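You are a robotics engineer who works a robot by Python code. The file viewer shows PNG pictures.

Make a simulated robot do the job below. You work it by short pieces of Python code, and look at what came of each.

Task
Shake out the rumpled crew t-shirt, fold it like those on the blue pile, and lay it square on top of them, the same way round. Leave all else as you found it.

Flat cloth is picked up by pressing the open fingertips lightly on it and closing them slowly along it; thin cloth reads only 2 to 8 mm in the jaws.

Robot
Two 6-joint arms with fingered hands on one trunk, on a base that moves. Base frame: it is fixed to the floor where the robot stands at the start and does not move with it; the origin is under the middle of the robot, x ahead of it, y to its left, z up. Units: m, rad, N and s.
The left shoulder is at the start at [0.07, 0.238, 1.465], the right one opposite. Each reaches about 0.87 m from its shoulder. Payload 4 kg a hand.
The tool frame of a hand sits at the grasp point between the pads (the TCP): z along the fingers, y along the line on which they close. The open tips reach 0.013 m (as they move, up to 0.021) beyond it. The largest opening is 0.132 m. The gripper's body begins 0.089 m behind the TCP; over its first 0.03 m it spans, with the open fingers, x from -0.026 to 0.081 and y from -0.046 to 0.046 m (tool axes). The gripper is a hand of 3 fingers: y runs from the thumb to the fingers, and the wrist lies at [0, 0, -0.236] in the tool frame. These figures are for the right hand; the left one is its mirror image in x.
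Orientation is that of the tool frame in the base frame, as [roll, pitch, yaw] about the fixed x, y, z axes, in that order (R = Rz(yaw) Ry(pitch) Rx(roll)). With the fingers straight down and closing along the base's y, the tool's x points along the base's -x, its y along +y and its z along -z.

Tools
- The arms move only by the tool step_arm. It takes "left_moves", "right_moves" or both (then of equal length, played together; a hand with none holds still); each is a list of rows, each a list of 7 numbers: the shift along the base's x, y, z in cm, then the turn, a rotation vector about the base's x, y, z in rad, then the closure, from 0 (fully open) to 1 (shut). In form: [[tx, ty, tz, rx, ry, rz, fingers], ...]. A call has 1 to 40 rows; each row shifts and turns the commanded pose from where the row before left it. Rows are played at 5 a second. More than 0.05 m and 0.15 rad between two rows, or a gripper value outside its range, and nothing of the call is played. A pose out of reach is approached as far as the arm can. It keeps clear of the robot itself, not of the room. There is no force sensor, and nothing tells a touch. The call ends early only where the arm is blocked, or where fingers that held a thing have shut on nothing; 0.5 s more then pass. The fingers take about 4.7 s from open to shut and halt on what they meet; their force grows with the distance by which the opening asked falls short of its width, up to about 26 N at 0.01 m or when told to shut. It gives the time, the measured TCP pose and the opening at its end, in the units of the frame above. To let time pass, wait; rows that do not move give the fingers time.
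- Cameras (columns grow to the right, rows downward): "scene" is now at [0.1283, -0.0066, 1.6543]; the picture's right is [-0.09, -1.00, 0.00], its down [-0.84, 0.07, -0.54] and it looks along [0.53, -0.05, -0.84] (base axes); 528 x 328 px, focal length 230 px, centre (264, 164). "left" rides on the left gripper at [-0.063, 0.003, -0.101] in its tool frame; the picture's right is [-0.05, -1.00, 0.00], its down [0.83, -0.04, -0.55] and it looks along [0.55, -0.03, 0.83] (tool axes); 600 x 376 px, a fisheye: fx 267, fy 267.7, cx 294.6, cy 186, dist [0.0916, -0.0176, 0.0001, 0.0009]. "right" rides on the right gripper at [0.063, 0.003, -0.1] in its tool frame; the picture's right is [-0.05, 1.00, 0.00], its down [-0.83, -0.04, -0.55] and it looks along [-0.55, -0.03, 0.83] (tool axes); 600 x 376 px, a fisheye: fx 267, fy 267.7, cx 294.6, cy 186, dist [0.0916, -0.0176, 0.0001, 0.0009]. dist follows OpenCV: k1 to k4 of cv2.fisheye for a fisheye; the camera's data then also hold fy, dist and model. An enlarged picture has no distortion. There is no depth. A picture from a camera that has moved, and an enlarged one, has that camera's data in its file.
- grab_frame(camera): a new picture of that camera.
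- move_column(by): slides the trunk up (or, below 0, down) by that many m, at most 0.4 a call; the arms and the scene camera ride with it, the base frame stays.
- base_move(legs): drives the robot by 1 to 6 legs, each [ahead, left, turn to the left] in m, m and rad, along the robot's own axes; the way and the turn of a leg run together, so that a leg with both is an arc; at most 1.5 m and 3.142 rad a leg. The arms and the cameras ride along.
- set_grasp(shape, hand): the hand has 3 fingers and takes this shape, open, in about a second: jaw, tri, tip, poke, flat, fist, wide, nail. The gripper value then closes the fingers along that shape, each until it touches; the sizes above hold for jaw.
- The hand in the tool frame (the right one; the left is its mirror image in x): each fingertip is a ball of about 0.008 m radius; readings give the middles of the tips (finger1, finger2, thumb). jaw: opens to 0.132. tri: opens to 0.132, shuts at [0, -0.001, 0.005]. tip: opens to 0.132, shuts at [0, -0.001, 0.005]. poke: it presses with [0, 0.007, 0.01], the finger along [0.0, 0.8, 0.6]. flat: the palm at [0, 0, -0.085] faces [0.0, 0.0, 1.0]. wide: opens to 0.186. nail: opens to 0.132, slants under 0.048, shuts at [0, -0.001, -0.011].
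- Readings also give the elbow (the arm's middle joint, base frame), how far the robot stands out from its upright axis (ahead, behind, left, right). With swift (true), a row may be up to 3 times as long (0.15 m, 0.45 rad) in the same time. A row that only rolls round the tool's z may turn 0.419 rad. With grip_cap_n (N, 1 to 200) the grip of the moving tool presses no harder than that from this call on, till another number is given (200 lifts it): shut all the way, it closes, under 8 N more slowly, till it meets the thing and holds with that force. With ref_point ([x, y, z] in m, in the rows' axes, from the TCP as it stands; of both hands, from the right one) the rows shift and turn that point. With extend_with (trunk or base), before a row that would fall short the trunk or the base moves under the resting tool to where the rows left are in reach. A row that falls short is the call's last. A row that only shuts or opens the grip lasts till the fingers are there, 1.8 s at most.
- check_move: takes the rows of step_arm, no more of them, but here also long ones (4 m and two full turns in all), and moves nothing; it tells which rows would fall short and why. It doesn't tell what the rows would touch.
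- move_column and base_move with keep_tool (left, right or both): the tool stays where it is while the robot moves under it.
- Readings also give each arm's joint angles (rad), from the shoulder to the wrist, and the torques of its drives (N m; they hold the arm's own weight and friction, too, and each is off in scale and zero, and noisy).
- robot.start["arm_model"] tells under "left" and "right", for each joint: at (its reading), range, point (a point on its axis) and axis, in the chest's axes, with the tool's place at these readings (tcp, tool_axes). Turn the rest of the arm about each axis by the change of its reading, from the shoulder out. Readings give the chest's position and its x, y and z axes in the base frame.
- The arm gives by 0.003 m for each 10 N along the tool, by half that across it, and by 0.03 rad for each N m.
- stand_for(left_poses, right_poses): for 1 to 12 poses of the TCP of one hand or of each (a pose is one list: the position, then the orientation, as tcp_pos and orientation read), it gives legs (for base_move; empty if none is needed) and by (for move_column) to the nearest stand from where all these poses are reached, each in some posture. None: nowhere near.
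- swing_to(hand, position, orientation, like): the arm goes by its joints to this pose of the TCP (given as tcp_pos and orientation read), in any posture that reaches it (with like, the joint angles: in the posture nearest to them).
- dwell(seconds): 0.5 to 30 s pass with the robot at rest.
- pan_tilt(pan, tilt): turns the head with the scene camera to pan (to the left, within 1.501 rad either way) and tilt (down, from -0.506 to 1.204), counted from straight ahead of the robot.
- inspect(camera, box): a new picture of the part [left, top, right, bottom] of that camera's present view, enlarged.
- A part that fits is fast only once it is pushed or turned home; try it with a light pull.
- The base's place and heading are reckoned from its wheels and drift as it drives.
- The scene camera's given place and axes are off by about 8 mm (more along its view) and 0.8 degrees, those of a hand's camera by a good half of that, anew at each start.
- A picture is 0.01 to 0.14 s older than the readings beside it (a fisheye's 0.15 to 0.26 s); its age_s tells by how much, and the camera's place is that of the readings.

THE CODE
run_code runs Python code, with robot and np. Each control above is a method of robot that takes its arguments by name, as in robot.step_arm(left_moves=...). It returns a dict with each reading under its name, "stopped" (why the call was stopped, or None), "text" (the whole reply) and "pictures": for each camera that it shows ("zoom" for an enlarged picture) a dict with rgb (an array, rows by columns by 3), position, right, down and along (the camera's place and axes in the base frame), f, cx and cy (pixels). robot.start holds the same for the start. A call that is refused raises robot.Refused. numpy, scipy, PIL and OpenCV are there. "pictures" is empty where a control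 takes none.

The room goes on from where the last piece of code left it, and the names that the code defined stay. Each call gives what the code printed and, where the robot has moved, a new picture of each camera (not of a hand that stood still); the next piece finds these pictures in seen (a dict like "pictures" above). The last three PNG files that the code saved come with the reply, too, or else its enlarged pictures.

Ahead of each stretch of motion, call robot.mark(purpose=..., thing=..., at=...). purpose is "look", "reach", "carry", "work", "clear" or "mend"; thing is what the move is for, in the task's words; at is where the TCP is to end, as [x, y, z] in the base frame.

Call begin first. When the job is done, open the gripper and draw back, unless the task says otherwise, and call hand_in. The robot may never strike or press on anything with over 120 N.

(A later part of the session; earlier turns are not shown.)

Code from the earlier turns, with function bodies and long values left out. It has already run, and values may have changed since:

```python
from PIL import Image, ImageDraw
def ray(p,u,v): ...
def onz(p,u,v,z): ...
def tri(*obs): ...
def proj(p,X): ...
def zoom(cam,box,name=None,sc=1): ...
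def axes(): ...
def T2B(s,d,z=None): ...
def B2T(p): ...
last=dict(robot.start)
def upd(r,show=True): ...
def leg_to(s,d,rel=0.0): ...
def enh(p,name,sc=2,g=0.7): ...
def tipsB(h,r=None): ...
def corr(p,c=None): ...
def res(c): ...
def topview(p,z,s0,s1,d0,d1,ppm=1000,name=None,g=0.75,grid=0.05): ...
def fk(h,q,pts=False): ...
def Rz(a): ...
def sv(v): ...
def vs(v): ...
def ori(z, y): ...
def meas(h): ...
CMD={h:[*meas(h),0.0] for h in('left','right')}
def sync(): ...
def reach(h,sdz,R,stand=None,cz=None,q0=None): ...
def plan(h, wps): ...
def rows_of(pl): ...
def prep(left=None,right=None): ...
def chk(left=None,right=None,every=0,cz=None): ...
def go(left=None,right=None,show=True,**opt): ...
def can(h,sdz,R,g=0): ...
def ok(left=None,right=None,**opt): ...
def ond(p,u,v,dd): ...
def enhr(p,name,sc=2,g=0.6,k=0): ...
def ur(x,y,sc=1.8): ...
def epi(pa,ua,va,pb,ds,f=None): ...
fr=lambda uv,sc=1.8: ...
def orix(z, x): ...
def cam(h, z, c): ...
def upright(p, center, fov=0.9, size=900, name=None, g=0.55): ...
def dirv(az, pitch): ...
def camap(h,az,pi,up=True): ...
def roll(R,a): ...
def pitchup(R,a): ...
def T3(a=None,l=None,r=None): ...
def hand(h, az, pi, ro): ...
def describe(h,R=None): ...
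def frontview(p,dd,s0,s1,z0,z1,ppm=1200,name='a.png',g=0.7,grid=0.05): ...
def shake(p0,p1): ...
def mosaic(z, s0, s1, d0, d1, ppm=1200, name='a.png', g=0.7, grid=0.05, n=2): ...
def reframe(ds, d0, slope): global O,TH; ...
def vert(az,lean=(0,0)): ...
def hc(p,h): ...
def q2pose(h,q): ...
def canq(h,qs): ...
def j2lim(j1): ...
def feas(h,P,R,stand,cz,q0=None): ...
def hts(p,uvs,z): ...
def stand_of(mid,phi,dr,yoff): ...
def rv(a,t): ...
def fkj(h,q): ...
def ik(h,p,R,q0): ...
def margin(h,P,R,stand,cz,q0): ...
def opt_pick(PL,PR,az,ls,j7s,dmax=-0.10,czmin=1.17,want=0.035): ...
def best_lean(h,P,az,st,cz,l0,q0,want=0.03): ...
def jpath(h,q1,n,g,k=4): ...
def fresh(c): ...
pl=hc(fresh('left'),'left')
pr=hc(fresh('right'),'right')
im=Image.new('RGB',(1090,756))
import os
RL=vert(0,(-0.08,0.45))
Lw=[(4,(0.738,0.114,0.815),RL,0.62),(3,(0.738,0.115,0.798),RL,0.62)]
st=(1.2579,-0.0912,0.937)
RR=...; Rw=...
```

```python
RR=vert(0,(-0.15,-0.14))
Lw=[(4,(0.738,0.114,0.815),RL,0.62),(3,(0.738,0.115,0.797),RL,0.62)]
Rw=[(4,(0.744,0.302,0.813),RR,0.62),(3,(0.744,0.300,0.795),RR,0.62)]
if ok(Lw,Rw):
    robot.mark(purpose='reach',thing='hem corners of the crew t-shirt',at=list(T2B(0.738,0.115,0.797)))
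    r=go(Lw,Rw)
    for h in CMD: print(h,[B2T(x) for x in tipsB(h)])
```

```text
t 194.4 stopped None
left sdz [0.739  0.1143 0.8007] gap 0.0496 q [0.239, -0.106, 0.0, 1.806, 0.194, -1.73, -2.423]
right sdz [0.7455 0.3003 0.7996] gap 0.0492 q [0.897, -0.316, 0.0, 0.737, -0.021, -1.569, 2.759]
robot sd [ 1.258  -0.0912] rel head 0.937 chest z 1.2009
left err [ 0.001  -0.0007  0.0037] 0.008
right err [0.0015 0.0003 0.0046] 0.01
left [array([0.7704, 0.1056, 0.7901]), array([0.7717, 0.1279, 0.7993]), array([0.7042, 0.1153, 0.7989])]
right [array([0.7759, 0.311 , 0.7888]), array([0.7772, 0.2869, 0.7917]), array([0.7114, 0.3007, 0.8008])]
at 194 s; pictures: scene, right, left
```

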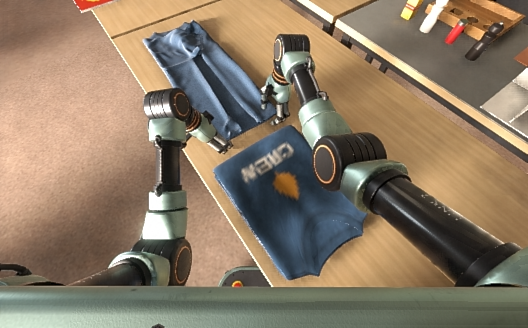

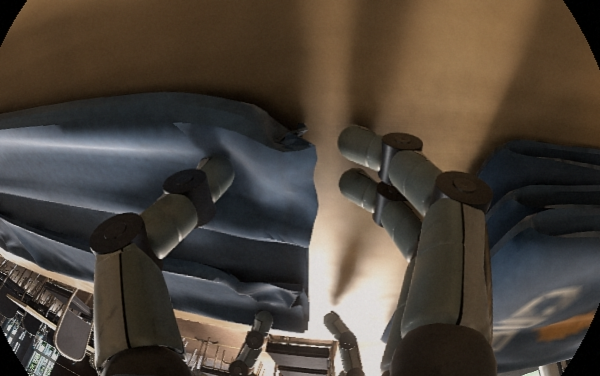

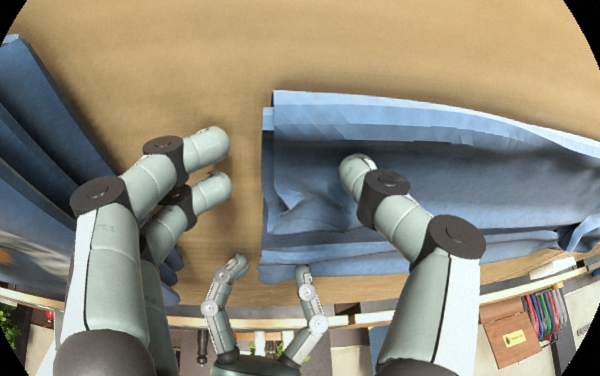

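```python
Lw=[(9,(0.728,0.115,0.7955),None,1.0),(3,None,None,1.0)]
Rw=[(9,(0.734,0.300,0.7925),None,1.0),(3,None,None,1.0)]
if ok(Lw,Rw):
    robot.mark(purpose='reach',thing='hem corners of the crew t-shirt',at=list(T2B(0.728,0.115,0.7955)))
    r=go(Lw,Rw)
    for h in CMD: print(h,[B2T(x) for x in tipsB(h)])
    enh(fresh('left'),'l.png'); enh(fresh('right'),'r.png')
```

```text
t 198.2 stopped None
left sdz [0.7284 0.1141 0.7958] gap 0.0 q [0.251, -0.087, 0.0, 1.778, 0.204, -1.705, -2.426]
right sdz [0.7343 0.3008 0.7952] gap 0.0092 q [0.96, -0.312, 0.0, 0.611, 0.003, -1.503, 2.772]
robot sd [ 1.2579 -0.0912] rel head 0.937 chest z 1.2006
left err [ 0.0004 -0.0009  0.0003] 0.004
right err [0.0003 0.0008 0.0027] 0.005
left [array([0.7275, 0.1039, 0.7896]), array([0.7304, 0.1265, 0.7978]), array([0.7281, 0.1142, 0.7962])]
right [array([0.7426, 0.3118, 0.7897]), array([0.7421, 0.287 , 0.7932]), array([0.726 , 0.3013, 0.7942])]
at 198 s; pictures: scene, right, left, l.png, r.png
```

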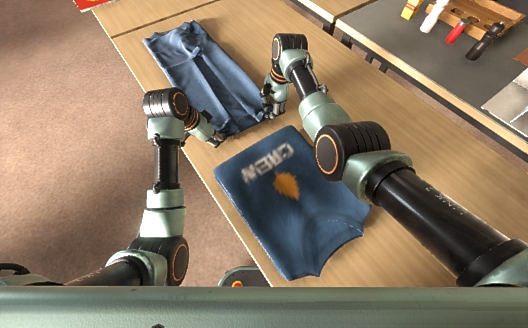

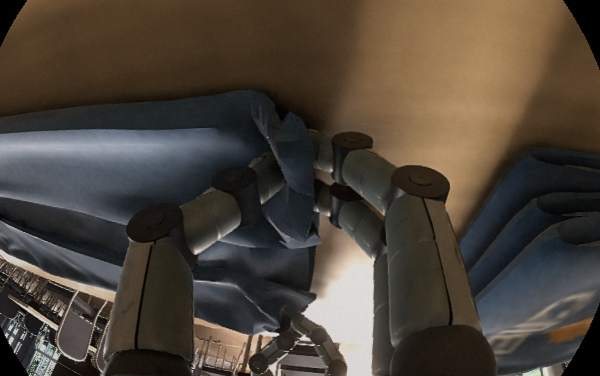

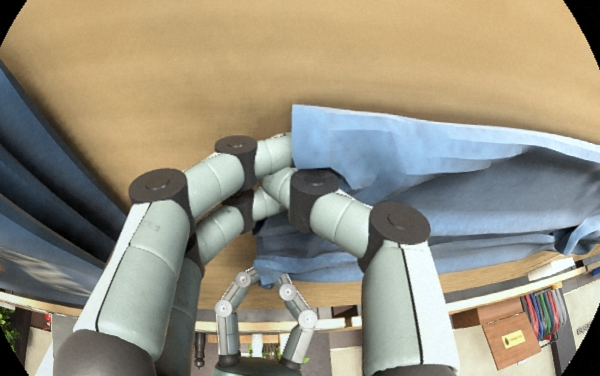

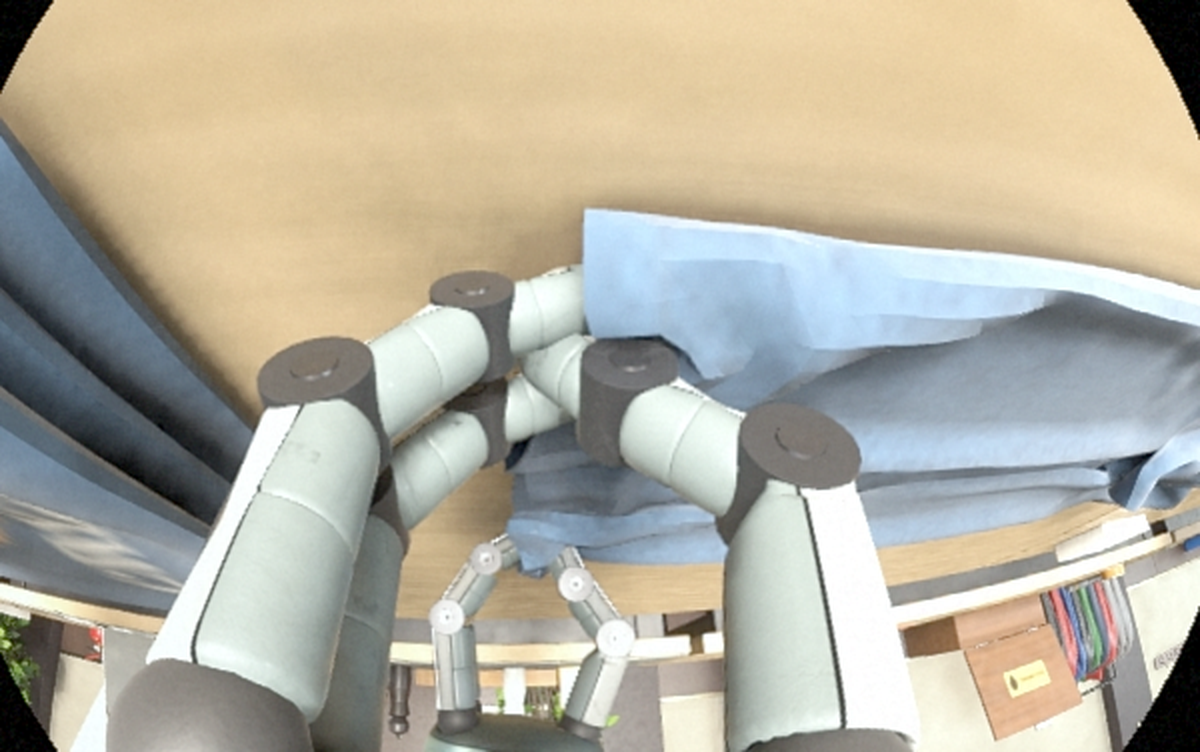

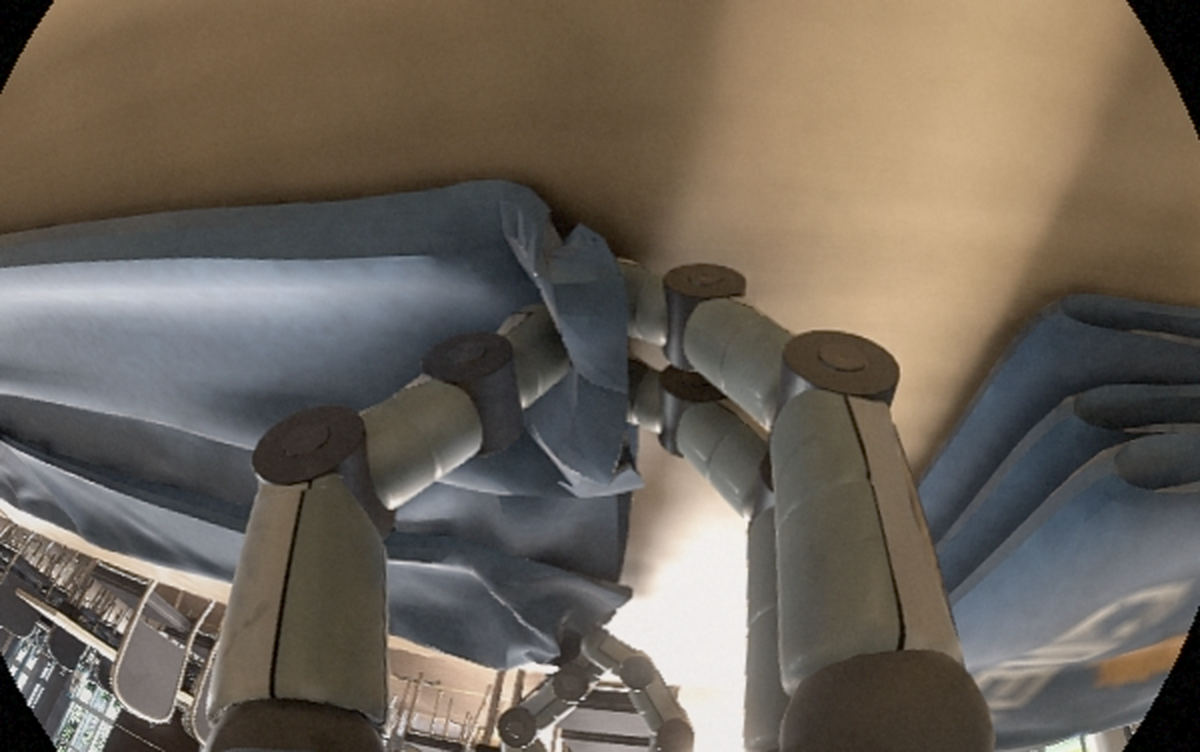

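```python
pl=hc(fresh('left'),'left'); pr=hc(fresh('right'),'right')
topview(pl,0.785,0.6,0.85,0.0,0.36,2000,'l.png',grid=0.02)
zoom('left',[200,80,440,300],'z.png')
mosaic(0.785,0.5,0.9,0.0,0.42,2000,'a.png',n=2,grid=0.02)
for ls in(-0.05,0,0.05):
  for ld in(0.1,0.15,0.2,0.25,0.3,0.35):
    print(ls,ld,[ (np.round(m,3),q.round(2)[[1,5]]) for m,q in [margin('left',(s_,0.118,z_),vert(0,(ls,ld)),st,1.2006,last['left_joint angles']) for s_,z_ in((0.72,0.795),(0.705,0.795),(0.72,0.815))]])
```

```text
-0.05 0.1 [(np.float64(-0.014), array([-0.21, -1.87])), (np.float64(0.031), array([-0.18, -1.86])), (np.float64(-0.013), array([-0.21, -1.93]))]
-0.05 0.15 [(np.float64(-0.002), array([-0.19, -1.86])), (np.float64(0.043), array([-0.16, -1.84])), (np.float64(0.0), array([-0.19, -1.91]))]
-0.05 0.2 [(np.float64(0.012), array([-0.17, -1.84])), (np.float64(0.051), array([-0.13, -1.82])), (np.float64(0.014), array([-0.17, -1.89]))]
-0.05 0.25 [(np.float64(0.029), array([-0.14, -1.81])), (np.float64(0.058), array([-0.11, -1.8 ])), (np.float64(0.03), array([-0.15, -1.87]))]
-0.05 0.3 [(np.float64(0.049), array([-0.12, -1.79])), (np.float64(0.065), array([-0.09, -1.77])), (np.float64(0.044), array([-0.13, -1.84]))]
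-0.05 0.35 [(np.float64(0.069), array([-0.1 , -1.76])), (np.float64(0.073), array([-0.07, -1.75])), (np.float64(0.052), array([-0.1 , -1.82]))]
0 0.1 [(np.float64(0.021), array([-0.18, -1.9 ])), (np.float64(0.032), array([-0.15, -1.88])), (np.float64(0.01), array([-0.19, -1.96]))]
0 0.15 [(np.float64(0.032), array([-0.16, -1.88])), (np.float64(0.037), array([-0.13, -1.87])), (np.float64(0.016), array([-0.17, -1.94]))]
0 0.2 [(np.float64(0.038), array([-0.14, -1.86])), (np.float64(0.043), array([-0.11, -1.85])), (np.float64(0.022), array([-0.15, -1.92]))]
0 0.25 [(np.float64(0.045), array([-0.12, -1.84])), (np.float64(0.05), array([-0.09, -1.82])), (np.float64(0.029), array([-0.12, -1.89]))]
0 0.3 [(np.float64(0.053), array([-0.1 , -1.81])), (np.float64(0.058), array([-0.07, -1.8 ])), (np.float64(0.036), array([-0.1 , -1.87]))]
0 0.35 [(np.float64(0.061), array([-0.07, -1.79])), (np.float64(0.066), array([-0.05, -1.77])), (np.float64(0.045), array([-0.08, -1.84]))]
0.05 0.1 [(np.float64(0.019), array([-0.16, -1.93])), (np.float64(0.025), array([-0.13, -1.91])), (np.float64(0.003), array([-0.16, -1.98]))]
0.05 0.15 [(np.float64(0.025), array([-0.14, -1.91])), (np.float64(0.03), array([-0.11, -1.89])), (np.float64(0.009), array([-0.14, -1.96]))]
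0.05 0.2 [(np.float64(0.031), array([-0.12, -1.89])), (np.float64(0.037), array([-0.09, -1.87])), (np.float64(0.015), array([-0.12, -1.94]))]
0.05 0.25 [(np.float64(0.038), array([-0.1 , -1.86])), (np.float64(0.044), array([-0.07, -1.84])), (np.float64(0.022), array([-0.1 , -1.92]))]
0.05 0.3 [(np.float64(0.046), array([-0.07, -1.84])), (np.float64(0.051), array([-0.05, -1.82])), (np.float64(0.03), array([-0.08, -1.89]))]
0.05 0.35 [(np.float64(0.054), array([-0.05, -1.81])), (np.float64(0.06), array([-0.03, -1.79])), (np.float64(0.038), array([-0.05, -1.86]))]
at 198 s; pictures: l.png, z.png, a.png
```

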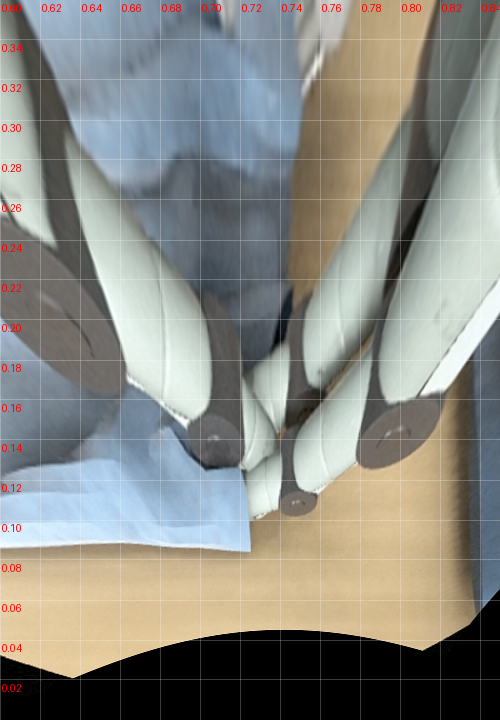

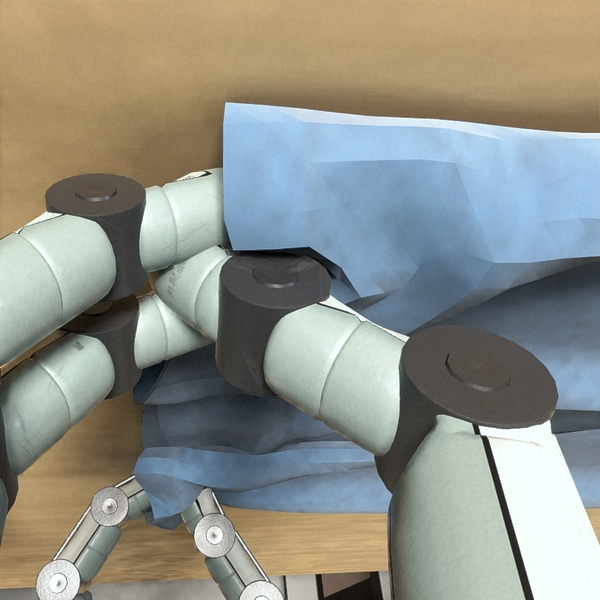

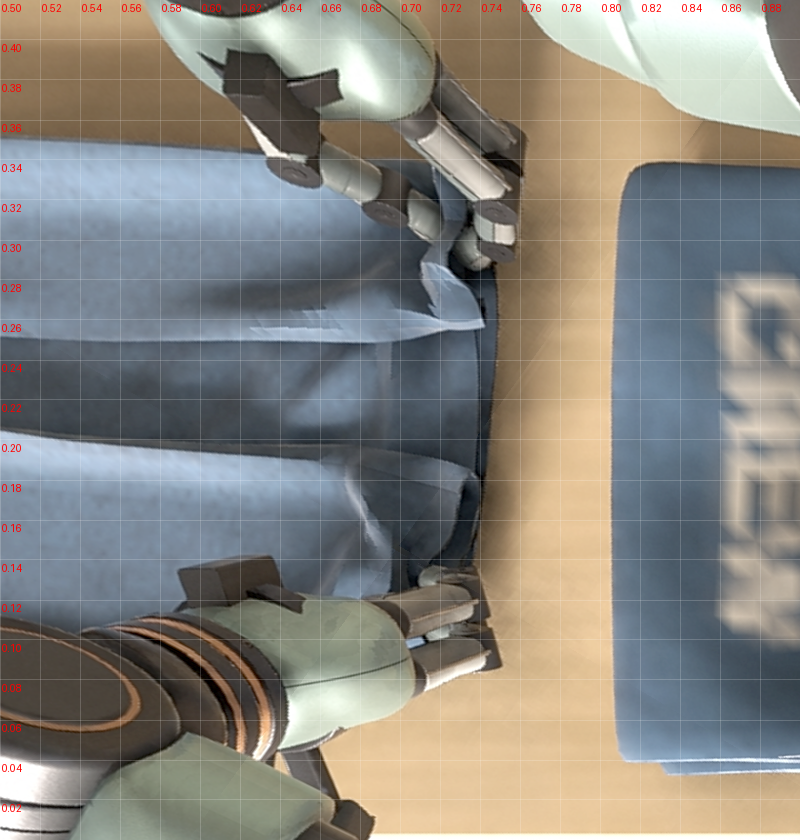

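```python
RL=vert(0,(-0.02,0.22))
Lw=[(4,(0.738,0.116,0.815),vert(0,(-0.04,0.4)),0.8),(5,(0.724,0.119,0.826),vert(0,(-0.02,0.25)),0.6)]
if ok(Lw):
    robot.mark(purpose='mend',thing='near hem corner of the crew t-shirt',at=list(T2B(0.724,0.119,0.826)))
    r=go(Lw)
    for h in CMD: print(h,[B2T(x) for x in tipsB(h)])
    pl=hc(fresh('left'),'left')
    topview(pl,0.785,0.6,0.85,0.0,0.36,2000,'l.png',grid=0.02)
    zoom('left',[200,60,440,300],'z.png')
    mosaic(0.785,0.5,0.9,0.0,0.42,2000,'a.png',n=2,grid=0.02)
```

```text
t 201.1 stopped None
left sdz [0.7239 0.1191 0.8237] gap 0.0522 q [0.415, -0.155, 0.0, 1.676, 0.038, -1.918, -2.436]
right sdz [0.7341 0.3008 0.7952] gap 0.0092 q [0.958, -0.312, 0.0, 0.614, 0.003, -1.503, 2.772]
robot sd [ 1.2579 -0.0912] rel head 0.937 chest z 1.2006
left err [-0.0001  0.0001 -0.0023] 0.005
left [array([0.7578, 0.1093, 0.8155]), array([0.7581, 0.1327, 0.8207]), array([0.6885, 0.1199, 0.8217])]
right [array([0.7424, 0.3119, 0.7897]), array([0.7419, 0.287 , 0.7932]), array([0.7258, 0.3014, 0.7942])]
at 201 s; pictures: scene, left, l.png, z.png, a.png
```

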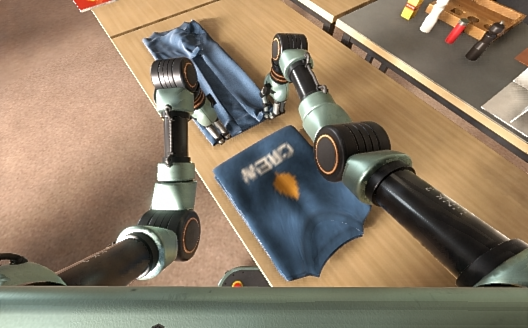

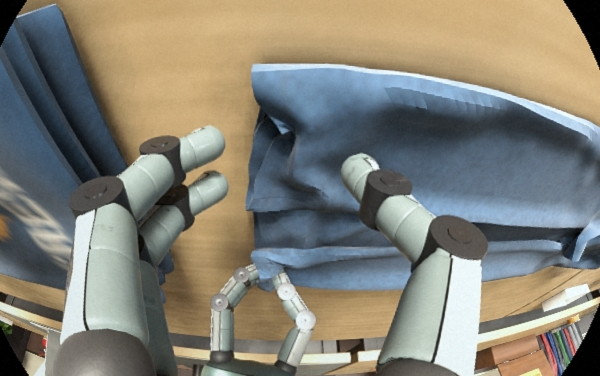

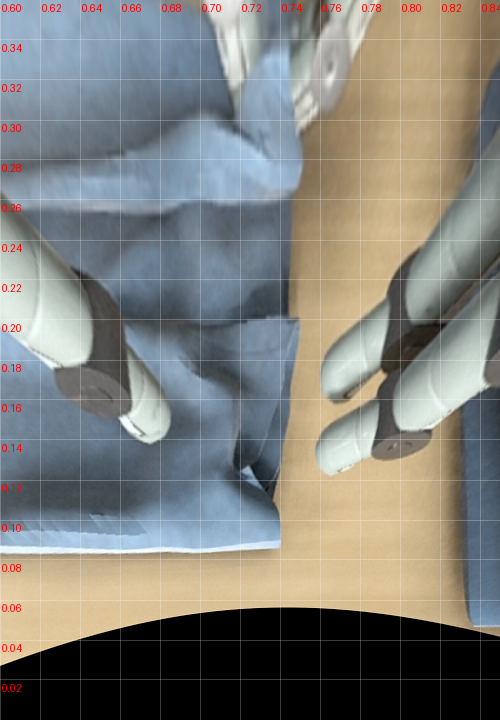

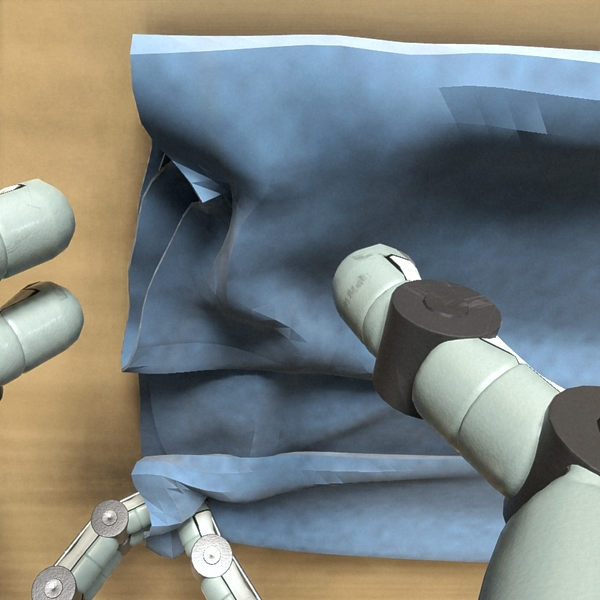

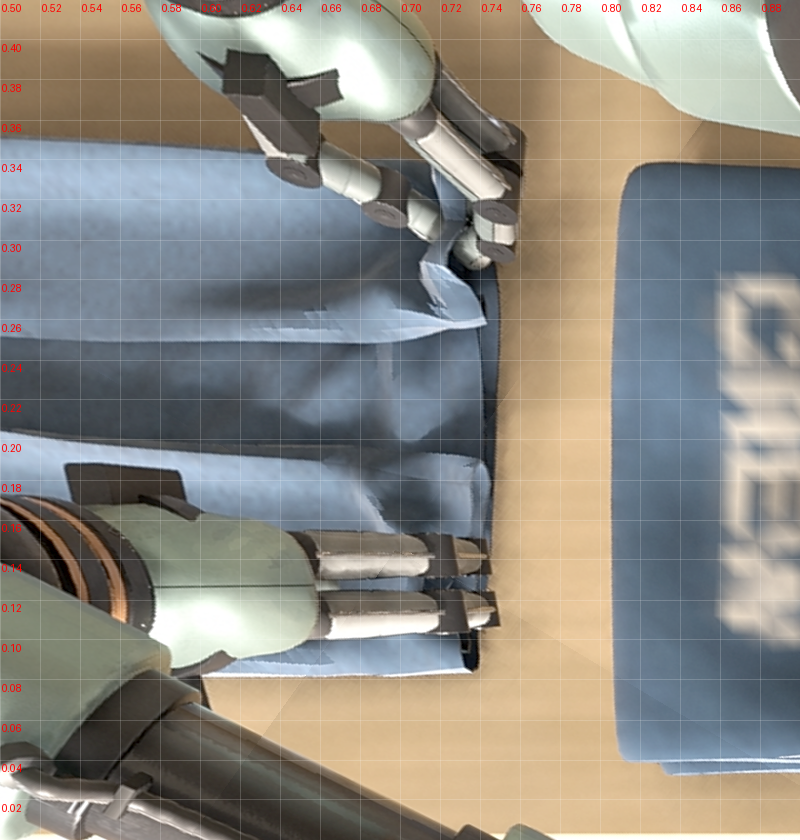

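```python
RL=vert(0,(0.0,0.2))
Lw=[(4,(0.725,0.117,0.793),RL,0.6)]
if ok(Lw):
    robot.mark(purpose='reach',thing='near hem corner of the crew t-shirt',at=list(T2B(0.725,0.117,0.793)))
    r=go(Lw)
    for h in CMD: print(h,[B2T(x) for x in tipsB(h)])
    zoom('left',[200,60,440,300],'z.png')
```

```text
t 202.4 stopped None
left sdz [0.7247 0.1176 0.7967] gap 0.0525 q [0.414, -0.161, 0.0, 1.59, 0.003, -1.878, -2.454]
right sdz [0.7346 0.3007 0.7952] gap 0.0092 q [0.96, -0.312, 0.0, 0.607, 0.003, -1.497, 2.77]
robot sd [ 1.2579 -0.0912] rel head 0.937 chest z 1.2009
left err [-0.0003  0.0006  0.0037] 0.006
left [array([0.7603, 0.1066, 0.7892]), array([0.7591, 0.1307, 0.7935]), array([0.6894, 0.1185, 0.7941])]
right [array([0.7429, 0.3117, 0.7897]), array([0.7424, 0.2869, 0.7932]), array([0.7263, 0.3012, 0.7942])]
at 202 s; pictures: scene, left, z.png
```

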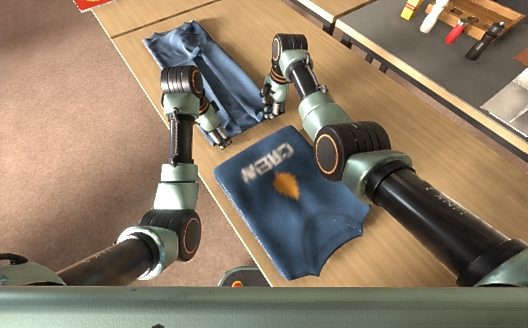

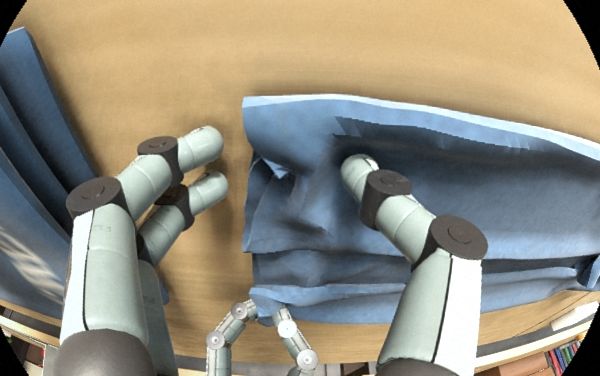

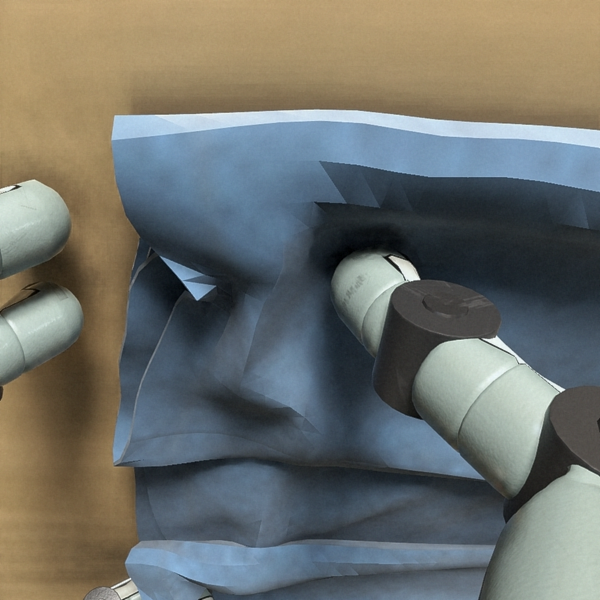

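```python
Lw=[(9,(0.716,0.117,0.7915),None,1.0),(3,None,None,1.0)]
if ok(Lw):
    robot.mark(purpose='reach',thing='near hem corner of the crew t-shirt',at=list(T2B(0.716,0.117,0.7915)))
    r=go(Lw)
    for h in CMD: print(h,[B2T(x) for x in tipsB(h)])
    zoom('left',[200,60,440,300],'z.png'); zoom('right',[200,60,440,300],'z2.png')
    mosaic(0.785,0.5,0.9,0.0,0.42,2000,'a.png',n=2,grid=0.02)
```

```text
t 205.0 stopped None
left sdz [0.7167 0.1179 0.7945] gap 0.0085 q [0.433, -0.143, 0.0, 1.557, 0.023, -1.866, -2.449]
right sdz [0.7346 0.3008 0.7952] gap 0.0092 q [0.962, -0.311, 0.0, 0.606, 0.005, -1.497, 2.77]
robot sd [ 1.2579 -0.0912] rel head 0.937 chest z 1.2007
left err [0.0007 0.0009 0.003 ] 0.004
left [array([0.7258, 0.1064, 0.7889]), array([0.7246, 0.1303, 0.793 ]), array([0.7116, 0.1184, 0.7943])]
right [array([0.7429, 0.3118, 0.7897]), array([0.7424, 0.287 , 0.7932]), array([0.7263, 0.3013, 0.7942])]
at 205 s; pictures: scene, left, z.png, z2.png, a.png
```

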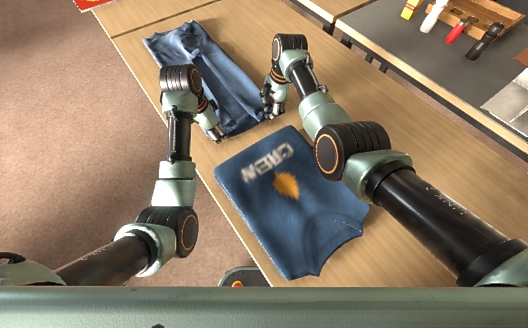

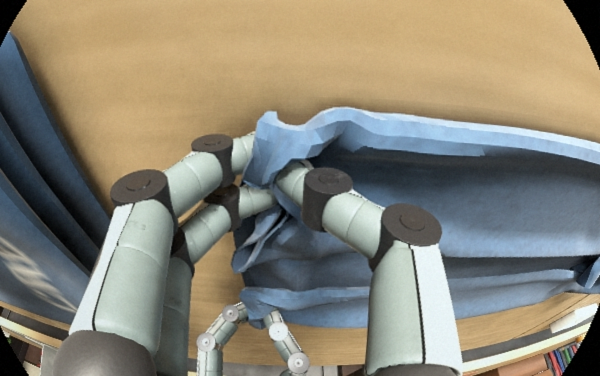

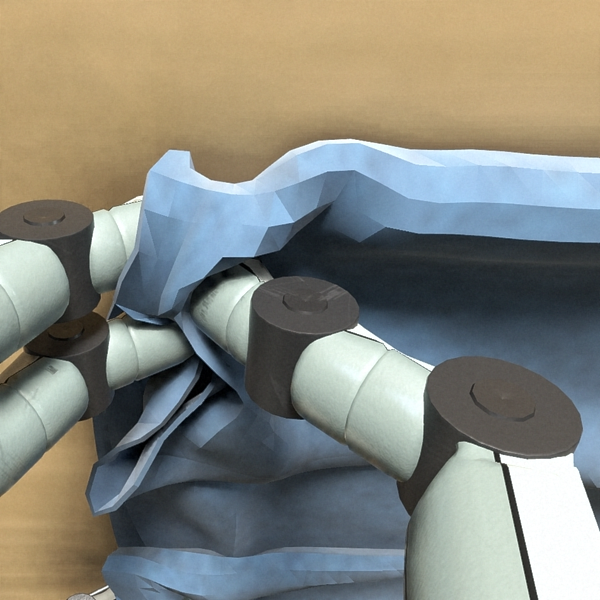

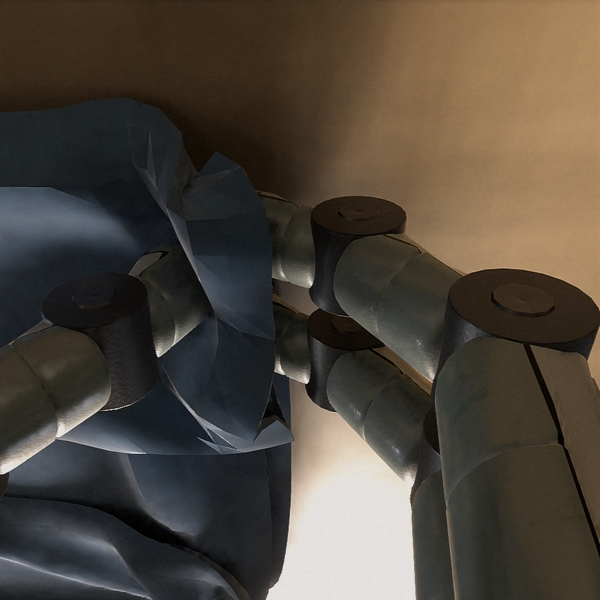

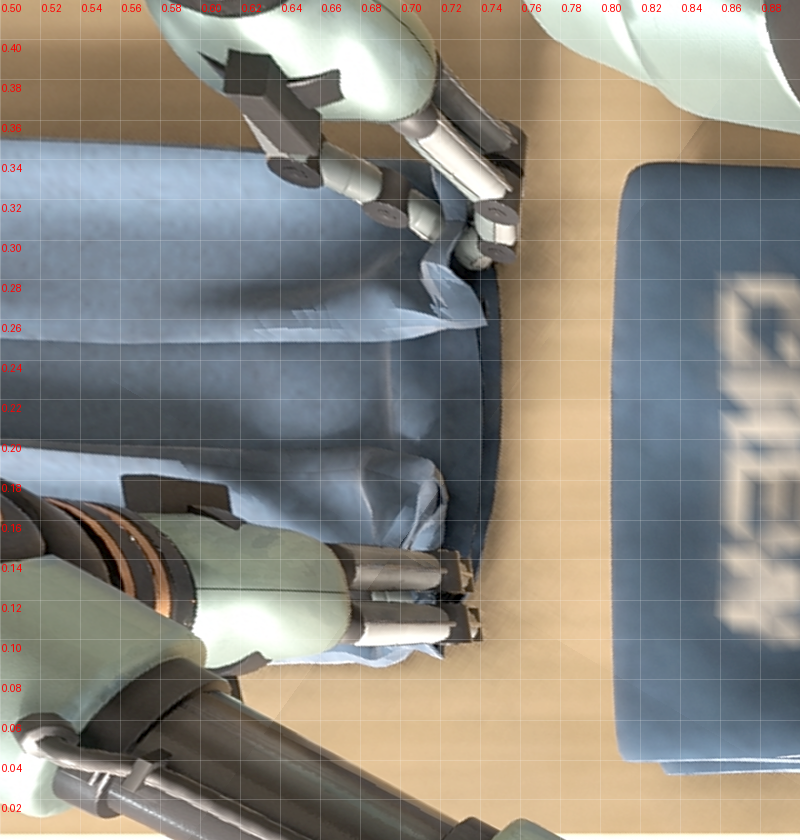

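```python
st=(1.2579,-0.0912,0.937)
for z_,offs in((0.82,(0.1,0.05,0,-0.05,-0.1)),(0.90,(0.15,0.1,0.05,0,-0.05,-0.1)),(1.0,(0.2,0.15,0.1,0.05,0,-0.05))):
    for o in offs:
        a=best_lean('left',(0.72+o,0.117,z_),0,st,1.2006,(0,0),last['left_joint angles'],want=0.025)
        b=best_lean('right',(0.734+o,0.301,z_),0,st,1.2006,(0,0),last['right_joint angles'],want=0.025)
        print(z_,o,'L',a[0],a[1],'R',b[0],b[1],b[2])
```

```text
0.82 0.1 L [0.21 0.54] 0.025 R [-0.15 -0.29] 0.024 [ 0.64 -0.22  0.    1.26  0.15 -1.91  2.71]
0.82 0.05 L [0.07 0.4 ] 0.025 R [ 0.09 -0.14] 0.025 [ 1.04 -0.31  0.    0.53 -0.06 -1.72  2.78]
0.82 0 L [-0.04  0.21] 0.025 R [-0.13 -0.13] 0.025 [ 1.05 -0.32  0.    0.51  0.01 -1.52  2.79]
0.82 -0.05 L [-0.04  0.02] 0.025 R [-0.38 -0.14] 0.024 [ 1.03 -0.31  0.    0.51  0.1  -1.28  2.77]
0.82 -0.1 L [0. 0.] 0.052 R [-0.75 -0.15] 0.024 [ 0.98 -0.31  0.    0.51  0.24 -0.97  2.69]
0.9 0.15 L [0.28 0.94] 0.025 R [-0.63 -0.23] 0.024 [ 0.34 -0.14  0.    1.94  0.36 -1.91  2.78]
0.9 0.1 L [0.06 0.79] 0.024 R [-0.53 -0.3 ] 0.024 [ 0.52 -0.19  0.    1.67  0.33 -1.91  2.81]
0.9 0.05 L [-0.09  0.64] 0.024 R [-0.29 -0.27] 0.024 [ 0.78 -0.26  0.    1.25  0.18 -1.91  2.79]
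0.9 0 L [-0.21  0.46] 0.024 R [-0.06 -0.13] 0.025 [ 1.19 -0.33  0.    0.52  0.02 -1.71  2.82]
0.9 -0.05 L [-0.29  0.2 ] 0.024 R [-0.29 -0.13] 0.025 [ 1.17 -0.33  0.    0.51  0.09 -1.49  2.82]
0.9 -0.1 L [-0.22  0.11] 0.025 R [-0.58 -0.15] 0.024 [ 1.14 -0.33  0.    0.51  0.18 -1.22  2.79]
1.0 0.2 L [-7.5580e+07 -1.9949e+08] -1.044 R [-1.05 -0.1 ] 0.024 [ 0.28  0.01  0.    2.35  0.55 -1.91  2.93]
1.0 0.15 L [0.12 1.37] 0.024 R [-1.03 -0.14] 0.024 [ 0.38 -0.15  0.    2.18  0.41 -1.91  2.85]
1.0 0.1 L [0.08 1.15] 0.024 R [-0.91 -0.25] 0.024 [ 0.53 -0.19  0.    1.94  0.4  -1.91  2.9 ]
1.0 0.05 L [0.02 0.99] 0.024 R [-0.72 -0.29] 0.024 [ 0.71 -0.24  0.    1.64  0.33 -1.91  2.9 ]
1.0 0 L [-0.03  0.87] 0.024 R [-0.05 -0.13] 0.025 [ 1.35 -0.34  0.    0.52  0.07 -1.88  2.86]
1.0 -0.05 L [-0.09  0.76] 0.024 R [-0.27 -0.14] 0.025 [ 1.34 -0.34  0.    0.51  0.13 -1.66  2.87]
at 205 s; pictures: none, as the robot has not moved
```

```python
print([k for k in last.keys()])
print({k:B2T(np.array(last[k])) for k in last if 'elbow' in k})
sol={}
for o,z_ in((0.005,0.83),(0.03,0.895),(0.07,0.96)):
    a=best_lean('left',(0.717+o,0.117,z_),0,st,1.2006,(0,0),last['left_joint angles'],want=0.035)
    b=best_lean('right',(0.734+o,0.301,z_),0,st,1.2006,(-0.2,0),last['right_joint angles'],want=0.035)
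    sol[z_]=(o,a,b); print(o,z_,a,b)
Lw=[(3,(0.717+o,0.117,z_),vert(0,a[0]),1.0) if z_<0.85 else (4,(0.717+o,0.117,z_),vert(0,a[0]),1.0) for z_,(o,a,b) in sol.items()]
Rw=[(3,(0.734+o,0.301,z_),vert(0,b[0]),1.0) if z_<0.85 else (4,(0.734+o,0.301,z_),vert(0,b[0]),1.0) for z_,(o,a,b) in sol.items()]
chk(Lw,Rw,every=2)
m=robot.start['arm_model']['right']; print(m)
```

```text
['stopped', 'text', 'clock', 'left_tcp_pos', 'left_orientation', 'left_finger_gap', 'left_shape', 'left_fingertips', 'left_joint angles', 'left_joint torques', 'left_elbow', 'right_tcp_pos', 'right_orientation', 'right_finger_gap', 'right_shape', 'right_fingertips', 'right_joint angles', 'right_joint torques', 'right_elbow', 'trunk travel left (down, up)', 'robot x, y, heading', 'stands out', 'chest position', 'chest axes', 'head pan, tilt', 'pictures', 'arm_model', "left joints allow a turn about the tool's z of", "right joints allow a turn about the tool's z of", 'cut short']
{'left_elbow': array([ 0.9575, -0.1109,  0.926 ]), 'right_elbow': array([1.0671, 0.2195, 1.051 ])}
0.005 0.83 (array([-0.07,  0.3 ]), np.float64(0.035), array([ 0.39, -0.14,  0.  ,  1.72,  0.06, -1.87, -2.43])) (array([-0.13, -0.17]), np.float64(0.035), array([ 1.03, -0.3 ,  0.  ,  0.58,  0.05, -1.58,  2.78]))
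0.03 0.895 (array([-0.16,  0.58]), np.float64(0.034), array([ 0.29, -0.13,  0.  ,  2.02,  0.21, -1.88, -2.35])) (array([-0.15, -0.23]), np.float64(0.035), array([ 0.94, -0.29,  0.  ,  0.95,  0.1 , -1.87,  2.79]))
0.07 0.96 (array([-0.01,  0.96]), np.float64(0.034), array([ 0.28,  0.02,  0.  ,  2.19,  0.64, -1.88, -2.12])) (array([-0.72, -0.32]), np.float64(0.034), array([ 0.6 , -0.2 ,  0.  ,  1.69,  0.39, -1.88,  2.89]))
left 11 max step 1.99 0.068
   0 [0.716  0.117  0.7915] [ 0.44 -0.14  0.    1.53  0.03 -1.85 -2.45] 0.0
   2 [0.7192 0.117  0.8162] [ 0.4  -0.14  0.    1.66  0.04 -1.87 -2.44] 0.0
   4 [0.7261 0.117  0.8451] [ 0.36 -0.14  0.    1.8   0.09 -1.88 -2.42] 0.0
   6 [0.7393 0.117  0.8784] [ 0.31 -0.14  0.    1.96  0.16 -1.88 -2.38] 0.0
   8 [0.7554 0.117  0.9113] [ 0.29 -0.1   0.    2.07  0.31 -1.89 -2.31] 0.0
   10 [0.7755 0.117  0.9438] [ 0.28 -0.02  0.    2.15  0.53 -1.9  -2.18] 0.0
   11 [0.787 0.117 0.96 ] [ 0.28  0.01  0.    2.19  0.64 -1.88 -2.12] 0.0
  worst 0.0 max dq 0.11
right 11 max step 1.99 0.116
   0 [0.734  0.3    0.7925] [ 1.   -0.31  0.    0.52  0.02 -1.45  2.77] 0.0
   2 [0.7366 0.3008 0.8165] [ 1.01 -0.3   0.    0.59  0.04 -1.55  2.77] 0.0
   4 [0.7429 0.301  0.845 ] [ 0.98 -0.3   0.    0.72  0.05 -1.67  2.78] 0.0
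   6 [0.7562 0.301  0.8783] [ 0.94 -0.3   0.    0.9   0.08 -1.81  2.78] 0.0
   8 [0.7724 0.301  0.9113] [ 0.83 -0.28  0.    1.21  0.15 -1.91  2.8 ] 0.0
   10 [0.7925 0.301  0.9438] [ 0.67 -0.23  0.    1.56  0.3  -1.91  2.85] 0.0
   11 [0.804 0.301 0.96 ] [ 0.6  -0.2   0.    1.7   0.39 -1.88  2.89] 0.0
  worst 0.0 max dq 0.23
every row is in reach
left fingertips at the last pose, as now bent (base frame): [[0.855, -0.647, 0.948], [0.872, -0.64, 0.964], [0.857, -0.631, 0.959]]
right fingertips at the last pose, as now bent (base frame): [[1.049, -0.595, 0.948], [1.027, -0.601, 0.956], [1.036, -0.585, 0.962]]
{'at': [0.07016, -0.11694, 0.0, 1.76697, -0.12025, -1.83417, -1.59418], 'range': [[-1.15192, 2.96706], [-0.40143, 2.56563], [0.0, 0.0], [0.03491, 2.51327], [-2.86234, 2.86234], [-2.00713, 2.00713], [-3.00197, 3.00197]], 'point': [[0.0669, -0.1678, 0.0006], [0.0669, -0.2376, 0.0006], [0.0738, -0.2264, -0.0947], [0.1197, -0.2002, -0.3148], [0.225, -0.1991, -0.3168], [0.4318, -0.2039, -0.2602], [0.432, -0.2039, -0.3152]], 'axis': [[0.0, -1.0, 0.0001], [-0.9974, 0.0, -0.0722], [0.0, 0.0, 0.0], [0.0084, -0.9932, -0.1163], [0.9643, -0.0227, 0.2639], [-0.0234, -0.9997, -0.0007], [0.0036, 0.0006, -1.0]], 'slides': [False, False, False, False, False, False, False], 'tcp': [0.4327, -0.2038, -0.4965], 'tool_axes': [[-1.0, 0.0001, -0.0036], [0.0001, 1.0, 0.0006], [0.0036, 0.0006, -1.0]]}
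at 205 s; pictures: scene
```

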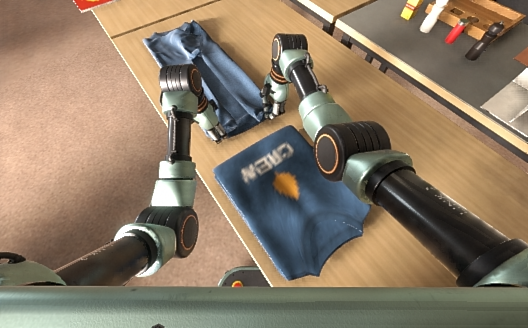

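```python
robot.mark(purpose='work',thing='crew t-shirt: lift the hem for the half fold',at=list(T2B(0.787,0.117,0.96)))
r=go(Lw,Rw)
print({k:B2T(np.array(last[k])) for k in last if 'elbow' in k})
mosaic(0.785,0.0,1.0,-0.05,0.5,1200,'a.png',n=3)
enh(fresh('left'),'l.png'); enh(fresh('right'),'r.png')
```

```text
t 207.7 stopped None
left sdz [0.7874 0.117  0.9585] gap 0.0044 q [0.267, 0.014, 0.0, 2.211, 0.635, -1.881, -2.114]
right sdz [0.805  0.3005 0.9594] gap 0.0063 q [0.583, -0.204, 0.0, 1.731, 0.389, -1.892, 2.892]
robot sd [ 1.2579 -0.0912] rel head 0.937 chest z 1.2006
left err [ 0.0004  0.     -0.0015] 0.006
right err [ 0.001  -0.0005 -0.0006] 0.003
{'left_elbow': array([ 0.9658, -0.1784,  0.9   ]), 'right_elbow': array([1.1428, 0.2058, 0.955 ])}
at 209 s; pictures: scene, right, left, a.png, l.png, r.png
```

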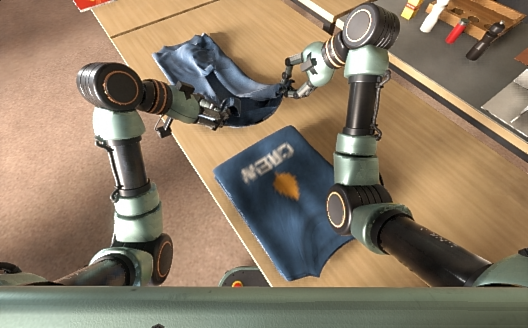

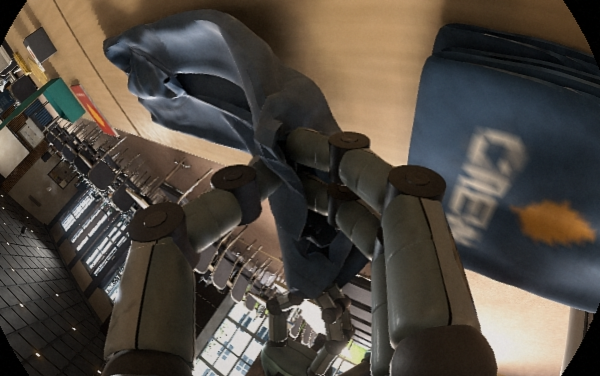

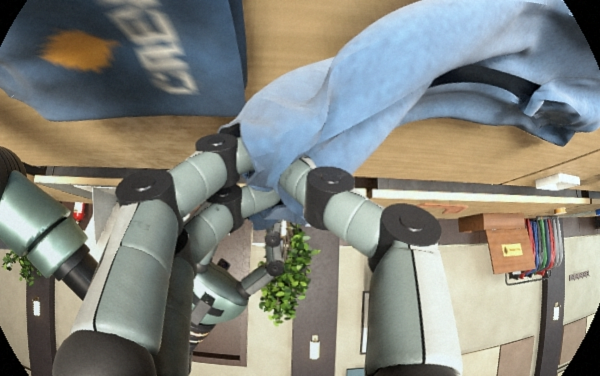

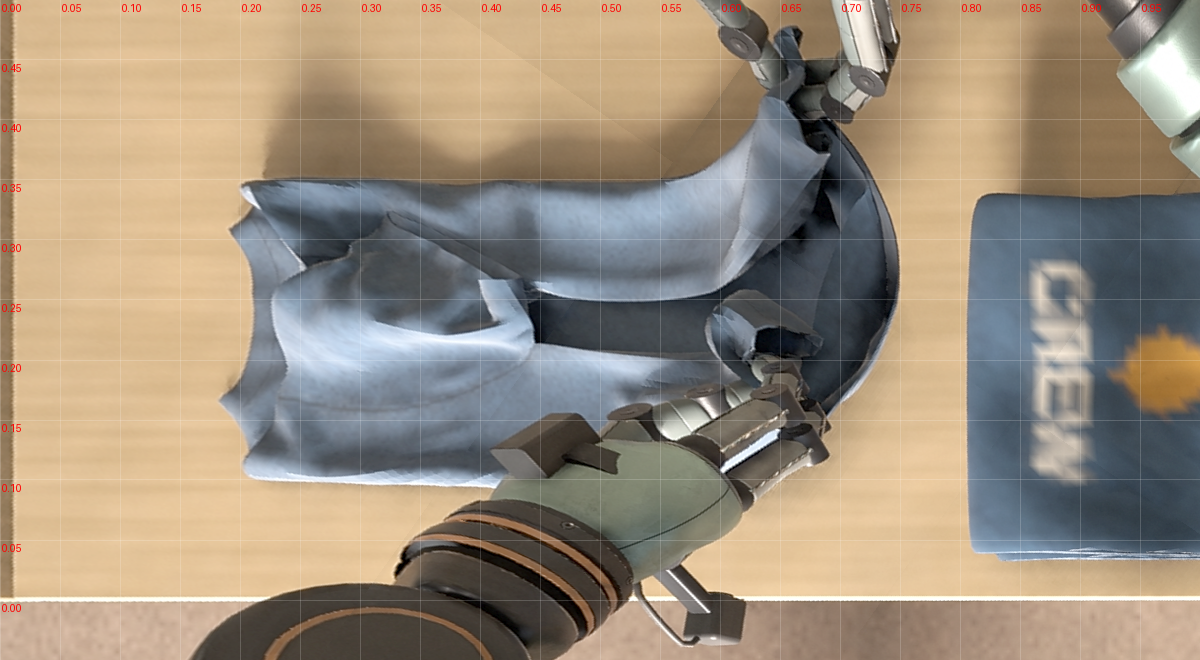

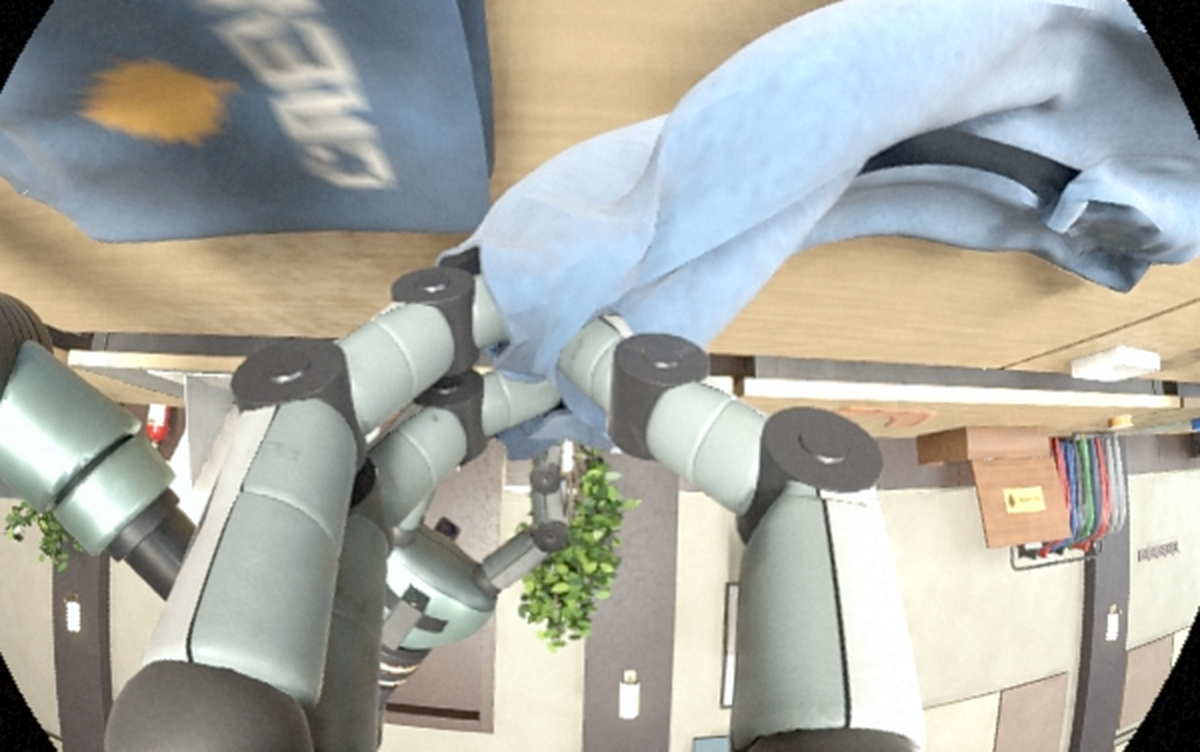

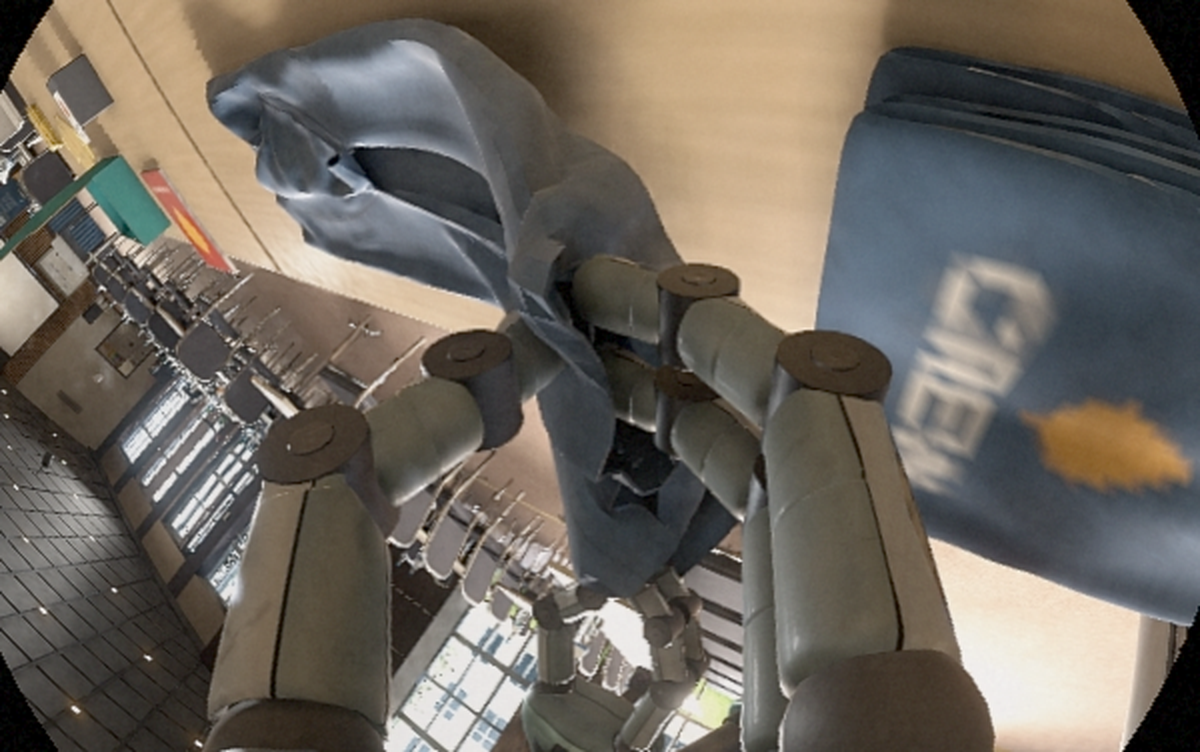

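```python
zoom('scene',[190,50,320,140],'a.png',1.5)
p=zoom('left',[170,20,430,280]); enh(p,'l.png',1.4)
p=zoom('right',[190,60,450,340]); enh(p,'r.png',1.4,0.55)
```

```text
at 209 s; pictures: a.png, l.png, r.png
```

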